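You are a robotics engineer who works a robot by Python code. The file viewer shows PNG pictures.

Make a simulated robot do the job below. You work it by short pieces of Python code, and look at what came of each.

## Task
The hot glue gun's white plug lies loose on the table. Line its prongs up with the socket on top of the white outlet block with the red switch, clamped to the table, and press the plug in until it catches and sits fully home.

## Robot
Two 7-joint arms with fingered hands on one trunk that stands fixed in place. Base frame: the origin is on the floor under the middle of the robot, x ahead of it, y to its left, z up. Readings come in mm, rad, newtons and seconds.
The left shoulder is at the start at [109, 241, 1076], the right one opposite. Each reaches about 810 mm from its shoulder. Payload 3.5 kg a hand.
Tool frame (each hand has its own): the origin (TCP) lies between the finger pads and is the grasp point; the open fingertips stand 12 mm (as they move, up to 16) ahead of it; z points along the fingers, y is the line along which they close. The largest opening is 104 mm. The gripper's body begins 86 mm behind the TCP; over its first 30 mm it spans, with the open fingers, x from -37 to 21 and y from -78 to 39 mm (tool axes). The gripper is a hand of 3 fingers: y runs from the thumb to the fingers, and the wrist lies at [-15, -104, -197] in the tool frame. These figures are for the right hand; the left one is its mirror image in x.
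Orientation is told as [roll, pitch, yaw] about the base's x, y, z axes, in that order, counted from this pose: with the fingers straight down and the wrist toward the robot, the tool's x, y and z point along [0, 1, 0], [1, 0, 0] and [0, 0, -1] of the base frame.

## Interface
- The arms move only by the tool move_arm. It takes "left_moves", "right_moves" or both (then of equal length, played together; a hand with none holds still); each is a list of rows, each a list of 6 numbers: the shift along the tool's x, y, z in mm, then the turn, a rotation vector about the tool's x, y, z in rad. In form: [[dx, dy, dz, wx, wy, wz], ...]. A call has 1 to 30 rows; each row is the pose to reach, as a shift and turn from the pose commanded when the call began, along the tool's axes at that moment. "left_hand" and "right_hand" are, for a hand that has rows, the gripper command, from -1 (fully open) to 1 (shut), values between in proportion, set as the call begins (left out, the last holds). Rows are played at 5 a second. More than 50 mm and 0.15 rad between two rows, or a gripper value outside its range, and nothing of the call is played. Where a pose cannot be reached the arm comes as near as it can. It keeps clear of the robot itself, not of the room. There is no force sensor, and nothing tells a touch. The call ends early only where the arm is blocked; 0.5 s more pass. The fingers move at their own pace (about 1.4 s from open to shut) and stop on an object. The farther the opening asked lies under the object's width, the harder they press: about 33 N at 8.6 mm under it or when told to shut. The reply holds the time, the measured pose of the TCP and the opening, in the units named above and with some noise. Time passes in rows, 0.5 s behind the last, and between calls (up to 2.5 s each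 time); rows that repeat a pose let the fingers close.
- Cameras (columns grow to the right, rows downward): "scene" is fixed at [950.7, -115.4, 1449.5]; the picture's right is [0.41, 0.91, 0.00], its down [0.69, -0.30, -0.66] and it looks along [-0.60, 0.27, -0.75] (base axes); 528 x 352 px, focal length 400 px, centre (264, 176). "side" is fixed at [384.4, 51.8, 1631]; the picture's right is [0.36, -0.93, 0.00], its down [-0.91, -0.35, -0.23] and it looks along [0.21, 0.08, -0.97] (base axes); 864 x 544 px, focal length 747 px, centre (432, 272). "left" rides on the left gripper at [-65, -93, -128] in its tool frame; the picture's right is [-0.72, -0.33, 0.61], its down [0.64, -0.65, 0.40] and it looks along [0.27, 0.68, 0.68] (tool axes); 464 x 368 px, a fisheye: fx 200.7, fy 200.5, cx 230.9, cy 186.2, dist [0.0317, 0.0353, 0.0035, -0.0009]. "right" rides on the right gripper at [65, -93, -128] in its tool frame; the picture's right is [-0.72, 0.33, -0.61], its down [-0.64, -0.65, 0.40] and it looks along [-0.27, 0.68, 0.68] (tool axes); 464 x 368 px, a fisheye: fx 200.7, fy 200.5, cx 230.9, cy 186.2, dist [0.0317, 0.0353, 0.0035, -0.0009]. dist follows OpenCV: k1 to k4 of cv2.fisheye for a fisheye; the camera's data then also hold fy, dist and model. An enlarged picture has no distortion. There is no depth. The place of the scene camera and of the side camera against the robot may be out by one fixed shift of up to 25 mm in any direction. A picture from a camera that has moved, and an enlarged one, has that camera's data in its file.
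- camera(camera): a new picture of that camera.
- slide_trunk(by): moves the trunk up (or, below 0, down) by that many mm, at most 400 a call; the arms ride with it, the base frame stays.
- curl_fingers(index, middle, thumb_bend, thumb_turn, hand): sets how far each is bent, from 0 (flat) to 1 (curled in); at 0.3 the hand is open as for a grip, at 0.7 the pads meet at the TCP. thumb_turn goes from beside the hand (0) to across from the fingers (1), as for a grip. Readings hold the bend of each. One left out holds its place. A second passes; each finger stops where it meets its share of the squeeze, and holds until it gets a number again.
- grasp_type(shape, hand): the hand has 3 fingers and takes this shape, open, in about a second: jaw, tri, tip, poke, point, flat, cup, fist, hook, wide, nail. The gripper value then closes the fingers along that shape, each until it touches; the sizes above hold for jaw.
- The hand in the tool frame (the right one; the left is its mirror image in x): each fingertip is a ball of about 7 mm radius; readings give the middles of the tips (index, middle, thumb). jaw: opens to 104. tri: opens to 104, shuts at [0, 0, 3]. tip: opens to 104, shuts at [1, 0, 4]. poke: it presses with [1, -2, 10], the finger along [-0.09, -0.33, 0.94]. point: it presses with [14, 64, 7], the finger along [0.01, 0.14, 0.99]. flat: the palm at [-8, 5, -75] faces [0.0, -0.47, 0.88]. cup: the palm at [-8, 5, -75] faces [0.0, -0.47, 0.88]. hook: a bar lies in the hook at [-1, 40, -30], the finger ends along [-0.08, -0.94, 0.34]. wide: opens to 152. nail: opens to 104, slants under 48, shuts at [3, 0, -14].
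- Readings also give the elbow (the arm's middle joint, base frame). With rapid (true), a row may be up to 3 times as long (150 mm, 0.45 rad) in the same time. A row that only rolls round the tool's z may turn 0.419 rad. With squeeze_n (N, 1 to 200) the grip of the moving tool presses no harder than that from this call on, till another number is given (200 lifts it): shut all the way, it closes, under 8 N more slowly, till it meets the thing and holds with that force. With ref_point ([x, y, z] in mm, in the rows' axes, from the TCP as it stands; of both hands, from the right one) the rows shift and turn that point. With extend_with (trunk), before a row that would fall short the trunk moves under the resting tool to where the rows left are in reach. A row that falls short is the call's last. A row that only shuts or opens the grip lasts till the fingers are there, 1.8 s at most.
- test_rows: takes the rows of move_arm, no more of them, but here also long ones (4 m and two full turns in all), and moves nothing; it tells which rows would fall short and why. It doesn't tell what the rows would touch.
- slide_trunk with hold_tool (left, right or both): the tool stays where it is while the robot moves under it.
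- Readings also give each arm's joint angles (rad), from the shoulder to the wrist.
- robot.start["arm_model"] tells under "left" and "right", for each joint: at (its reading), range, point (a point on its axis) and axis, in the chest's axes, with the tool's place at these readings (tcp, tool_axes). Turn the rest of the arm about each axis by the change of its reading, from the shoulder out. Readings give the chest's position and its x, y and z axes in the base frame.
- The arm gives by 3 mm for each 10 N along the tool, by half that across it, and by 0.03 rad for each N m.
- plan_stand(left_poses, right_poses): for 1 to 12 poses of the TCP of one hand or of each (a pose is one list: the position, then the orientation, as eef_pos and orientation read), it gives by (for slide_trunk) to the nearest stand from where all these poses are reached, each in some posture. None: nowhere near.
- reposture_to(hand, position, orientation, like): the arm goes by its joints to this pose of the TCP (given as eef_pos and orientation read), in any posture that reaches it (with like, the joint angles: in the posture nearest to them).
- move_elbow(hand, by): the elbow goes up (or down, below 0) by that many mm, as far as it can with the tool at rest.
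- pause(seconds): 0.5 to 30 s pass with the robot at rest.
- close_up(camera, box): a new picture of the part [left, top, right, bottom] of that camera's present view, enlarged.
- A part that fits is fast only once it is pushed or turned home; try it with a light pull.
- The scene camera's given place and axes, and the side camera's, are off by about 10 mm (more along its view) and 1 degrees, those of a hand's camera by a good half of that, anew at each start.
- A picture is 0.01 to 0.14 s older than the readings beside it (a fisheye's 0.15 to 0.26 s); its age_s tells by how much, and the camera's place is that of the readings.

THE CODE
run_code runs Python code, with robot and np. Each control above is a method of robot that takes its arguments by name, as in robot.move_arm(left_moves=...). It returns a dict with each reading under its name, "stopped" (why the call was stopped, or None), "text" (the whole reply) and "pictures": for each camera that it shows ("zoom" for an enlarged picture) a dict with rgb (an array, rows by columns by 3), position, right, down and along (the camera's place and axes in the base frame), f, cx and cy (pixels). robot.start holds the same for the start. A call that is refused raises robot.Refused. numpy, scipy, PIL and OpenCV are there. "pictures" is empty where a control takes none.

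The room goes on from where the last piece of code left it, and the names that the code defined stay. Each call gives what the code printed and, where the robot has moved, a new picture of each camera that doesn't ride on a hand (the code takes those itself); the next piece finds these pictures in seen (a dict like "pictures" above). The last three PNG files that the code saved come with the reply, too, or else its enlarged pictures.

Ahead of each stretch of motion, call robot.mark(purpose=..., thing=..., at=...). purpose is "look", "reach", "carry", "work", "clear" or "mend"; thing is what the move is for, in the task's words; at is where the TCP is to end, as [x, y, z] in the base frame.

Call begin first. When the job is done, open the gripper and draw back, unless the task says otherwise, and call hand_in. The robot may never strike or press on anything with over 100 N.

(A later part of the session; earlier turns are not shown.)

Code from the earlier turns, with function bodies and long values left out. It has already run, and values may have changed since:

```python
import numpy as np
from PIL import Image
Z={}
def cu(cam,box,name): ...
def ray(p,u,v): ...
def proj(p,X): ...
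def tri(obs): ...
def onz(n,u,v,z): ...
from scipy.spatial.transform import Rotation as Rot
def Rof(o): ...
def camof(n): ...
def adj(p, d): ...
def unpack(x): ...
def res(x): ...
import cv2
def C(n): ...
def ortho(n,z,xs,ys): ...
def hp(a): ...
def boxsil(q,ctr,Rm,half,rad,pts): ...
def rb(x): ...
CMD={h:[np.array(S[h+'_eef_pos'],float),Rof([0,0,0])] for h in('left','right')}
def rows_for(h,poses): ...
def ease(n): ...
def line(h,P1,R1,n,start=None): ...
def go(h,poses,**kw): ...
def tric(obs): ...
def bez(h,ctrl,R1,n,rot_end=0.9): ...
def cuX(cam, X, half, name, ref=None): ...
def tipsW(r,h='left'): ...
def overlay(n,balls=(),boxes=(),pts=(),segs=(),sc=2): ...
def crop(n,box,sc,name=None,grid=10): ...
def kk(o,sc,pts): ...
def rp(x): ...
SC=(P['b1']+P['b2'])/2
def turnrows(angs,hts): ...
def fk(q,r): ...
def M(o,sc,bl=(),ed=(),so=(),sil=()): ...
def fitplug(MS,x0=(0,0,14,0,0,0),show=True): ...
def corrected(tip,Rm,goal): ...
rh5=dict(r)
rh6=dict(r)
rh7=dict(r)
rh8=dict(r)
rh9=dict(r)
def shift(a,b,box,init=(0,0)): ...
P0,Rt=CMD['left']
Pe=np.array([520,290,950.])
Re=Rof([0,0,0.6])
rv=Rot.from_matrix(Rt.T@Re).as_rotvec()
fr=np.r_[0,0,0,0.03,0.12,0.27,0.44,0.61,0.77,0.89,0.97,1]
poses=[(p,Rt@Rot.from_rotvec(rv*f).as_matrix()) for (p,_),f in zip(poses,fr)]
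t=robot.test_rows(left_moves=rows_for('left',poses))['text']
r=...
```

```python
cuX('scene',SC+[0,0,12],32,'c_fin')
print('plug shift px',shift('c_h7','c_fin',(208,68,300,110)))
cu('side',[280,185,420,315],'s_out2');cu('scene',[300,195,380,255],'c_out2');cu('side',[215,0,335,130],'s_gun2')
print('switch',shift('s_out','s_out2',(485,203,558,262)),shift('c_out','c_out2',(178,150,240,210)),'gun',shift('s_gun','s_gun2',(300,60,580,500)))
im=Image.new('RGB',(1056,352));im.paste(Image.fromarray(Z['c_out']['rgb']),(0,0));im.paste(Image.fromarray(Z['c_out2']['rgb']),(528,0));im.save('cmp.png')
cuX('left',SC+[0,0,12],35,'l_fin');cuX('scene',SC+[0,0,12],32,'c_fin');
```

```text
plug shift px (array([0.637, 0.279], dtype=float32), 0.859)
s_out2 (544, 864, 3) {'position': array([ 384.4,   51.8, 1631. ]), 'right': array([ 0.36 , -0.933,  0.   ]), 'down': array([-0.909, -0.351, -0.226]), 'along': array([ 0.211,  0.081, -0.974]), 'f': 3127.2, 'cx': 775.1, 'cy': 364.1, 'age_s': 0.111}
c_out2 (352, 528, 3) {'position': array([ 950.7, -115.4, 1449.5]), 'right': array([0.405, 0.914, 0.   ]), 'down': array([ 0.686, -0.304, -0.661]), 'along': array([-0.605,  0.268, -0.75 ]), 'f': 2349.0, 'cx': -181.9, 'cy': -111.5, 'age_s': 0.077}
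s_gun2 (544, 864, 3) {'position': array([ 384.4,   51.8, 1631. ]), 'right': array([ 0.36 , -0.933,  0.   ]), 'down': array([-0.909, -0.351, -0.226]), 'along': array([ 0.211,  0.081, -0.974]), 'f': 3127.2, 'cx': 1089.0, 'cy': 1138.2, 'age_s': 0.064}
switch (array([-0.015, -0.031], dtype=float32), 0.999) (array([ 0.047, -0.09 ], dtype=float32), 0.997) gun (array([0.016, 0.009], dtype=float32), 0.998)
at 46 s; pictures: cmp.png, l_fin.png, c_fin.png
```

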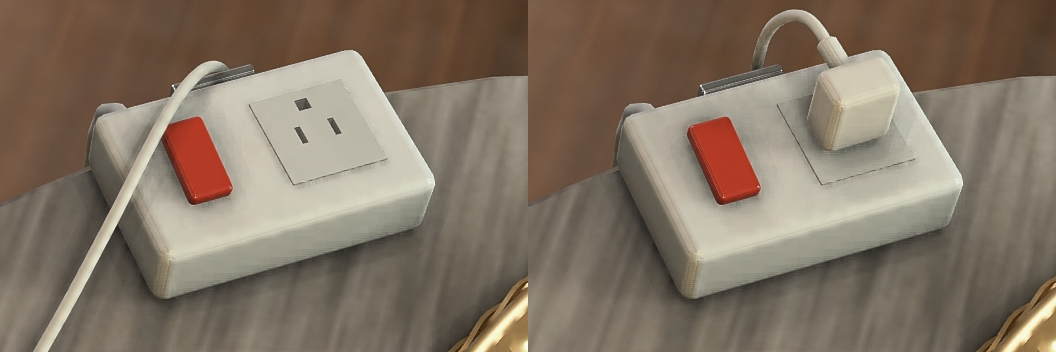

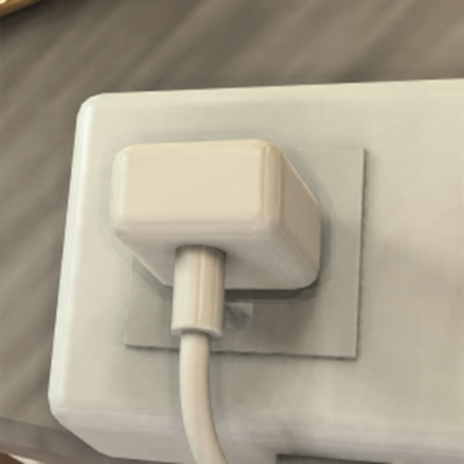

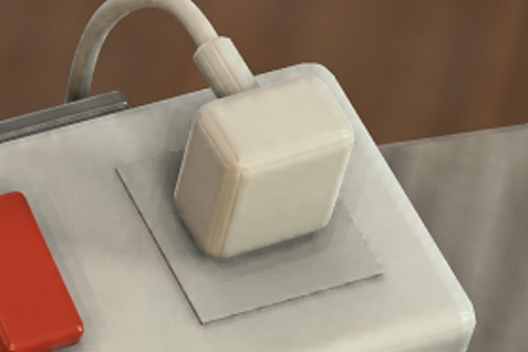

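Request:
hand_in()

```text
Handed in.
```

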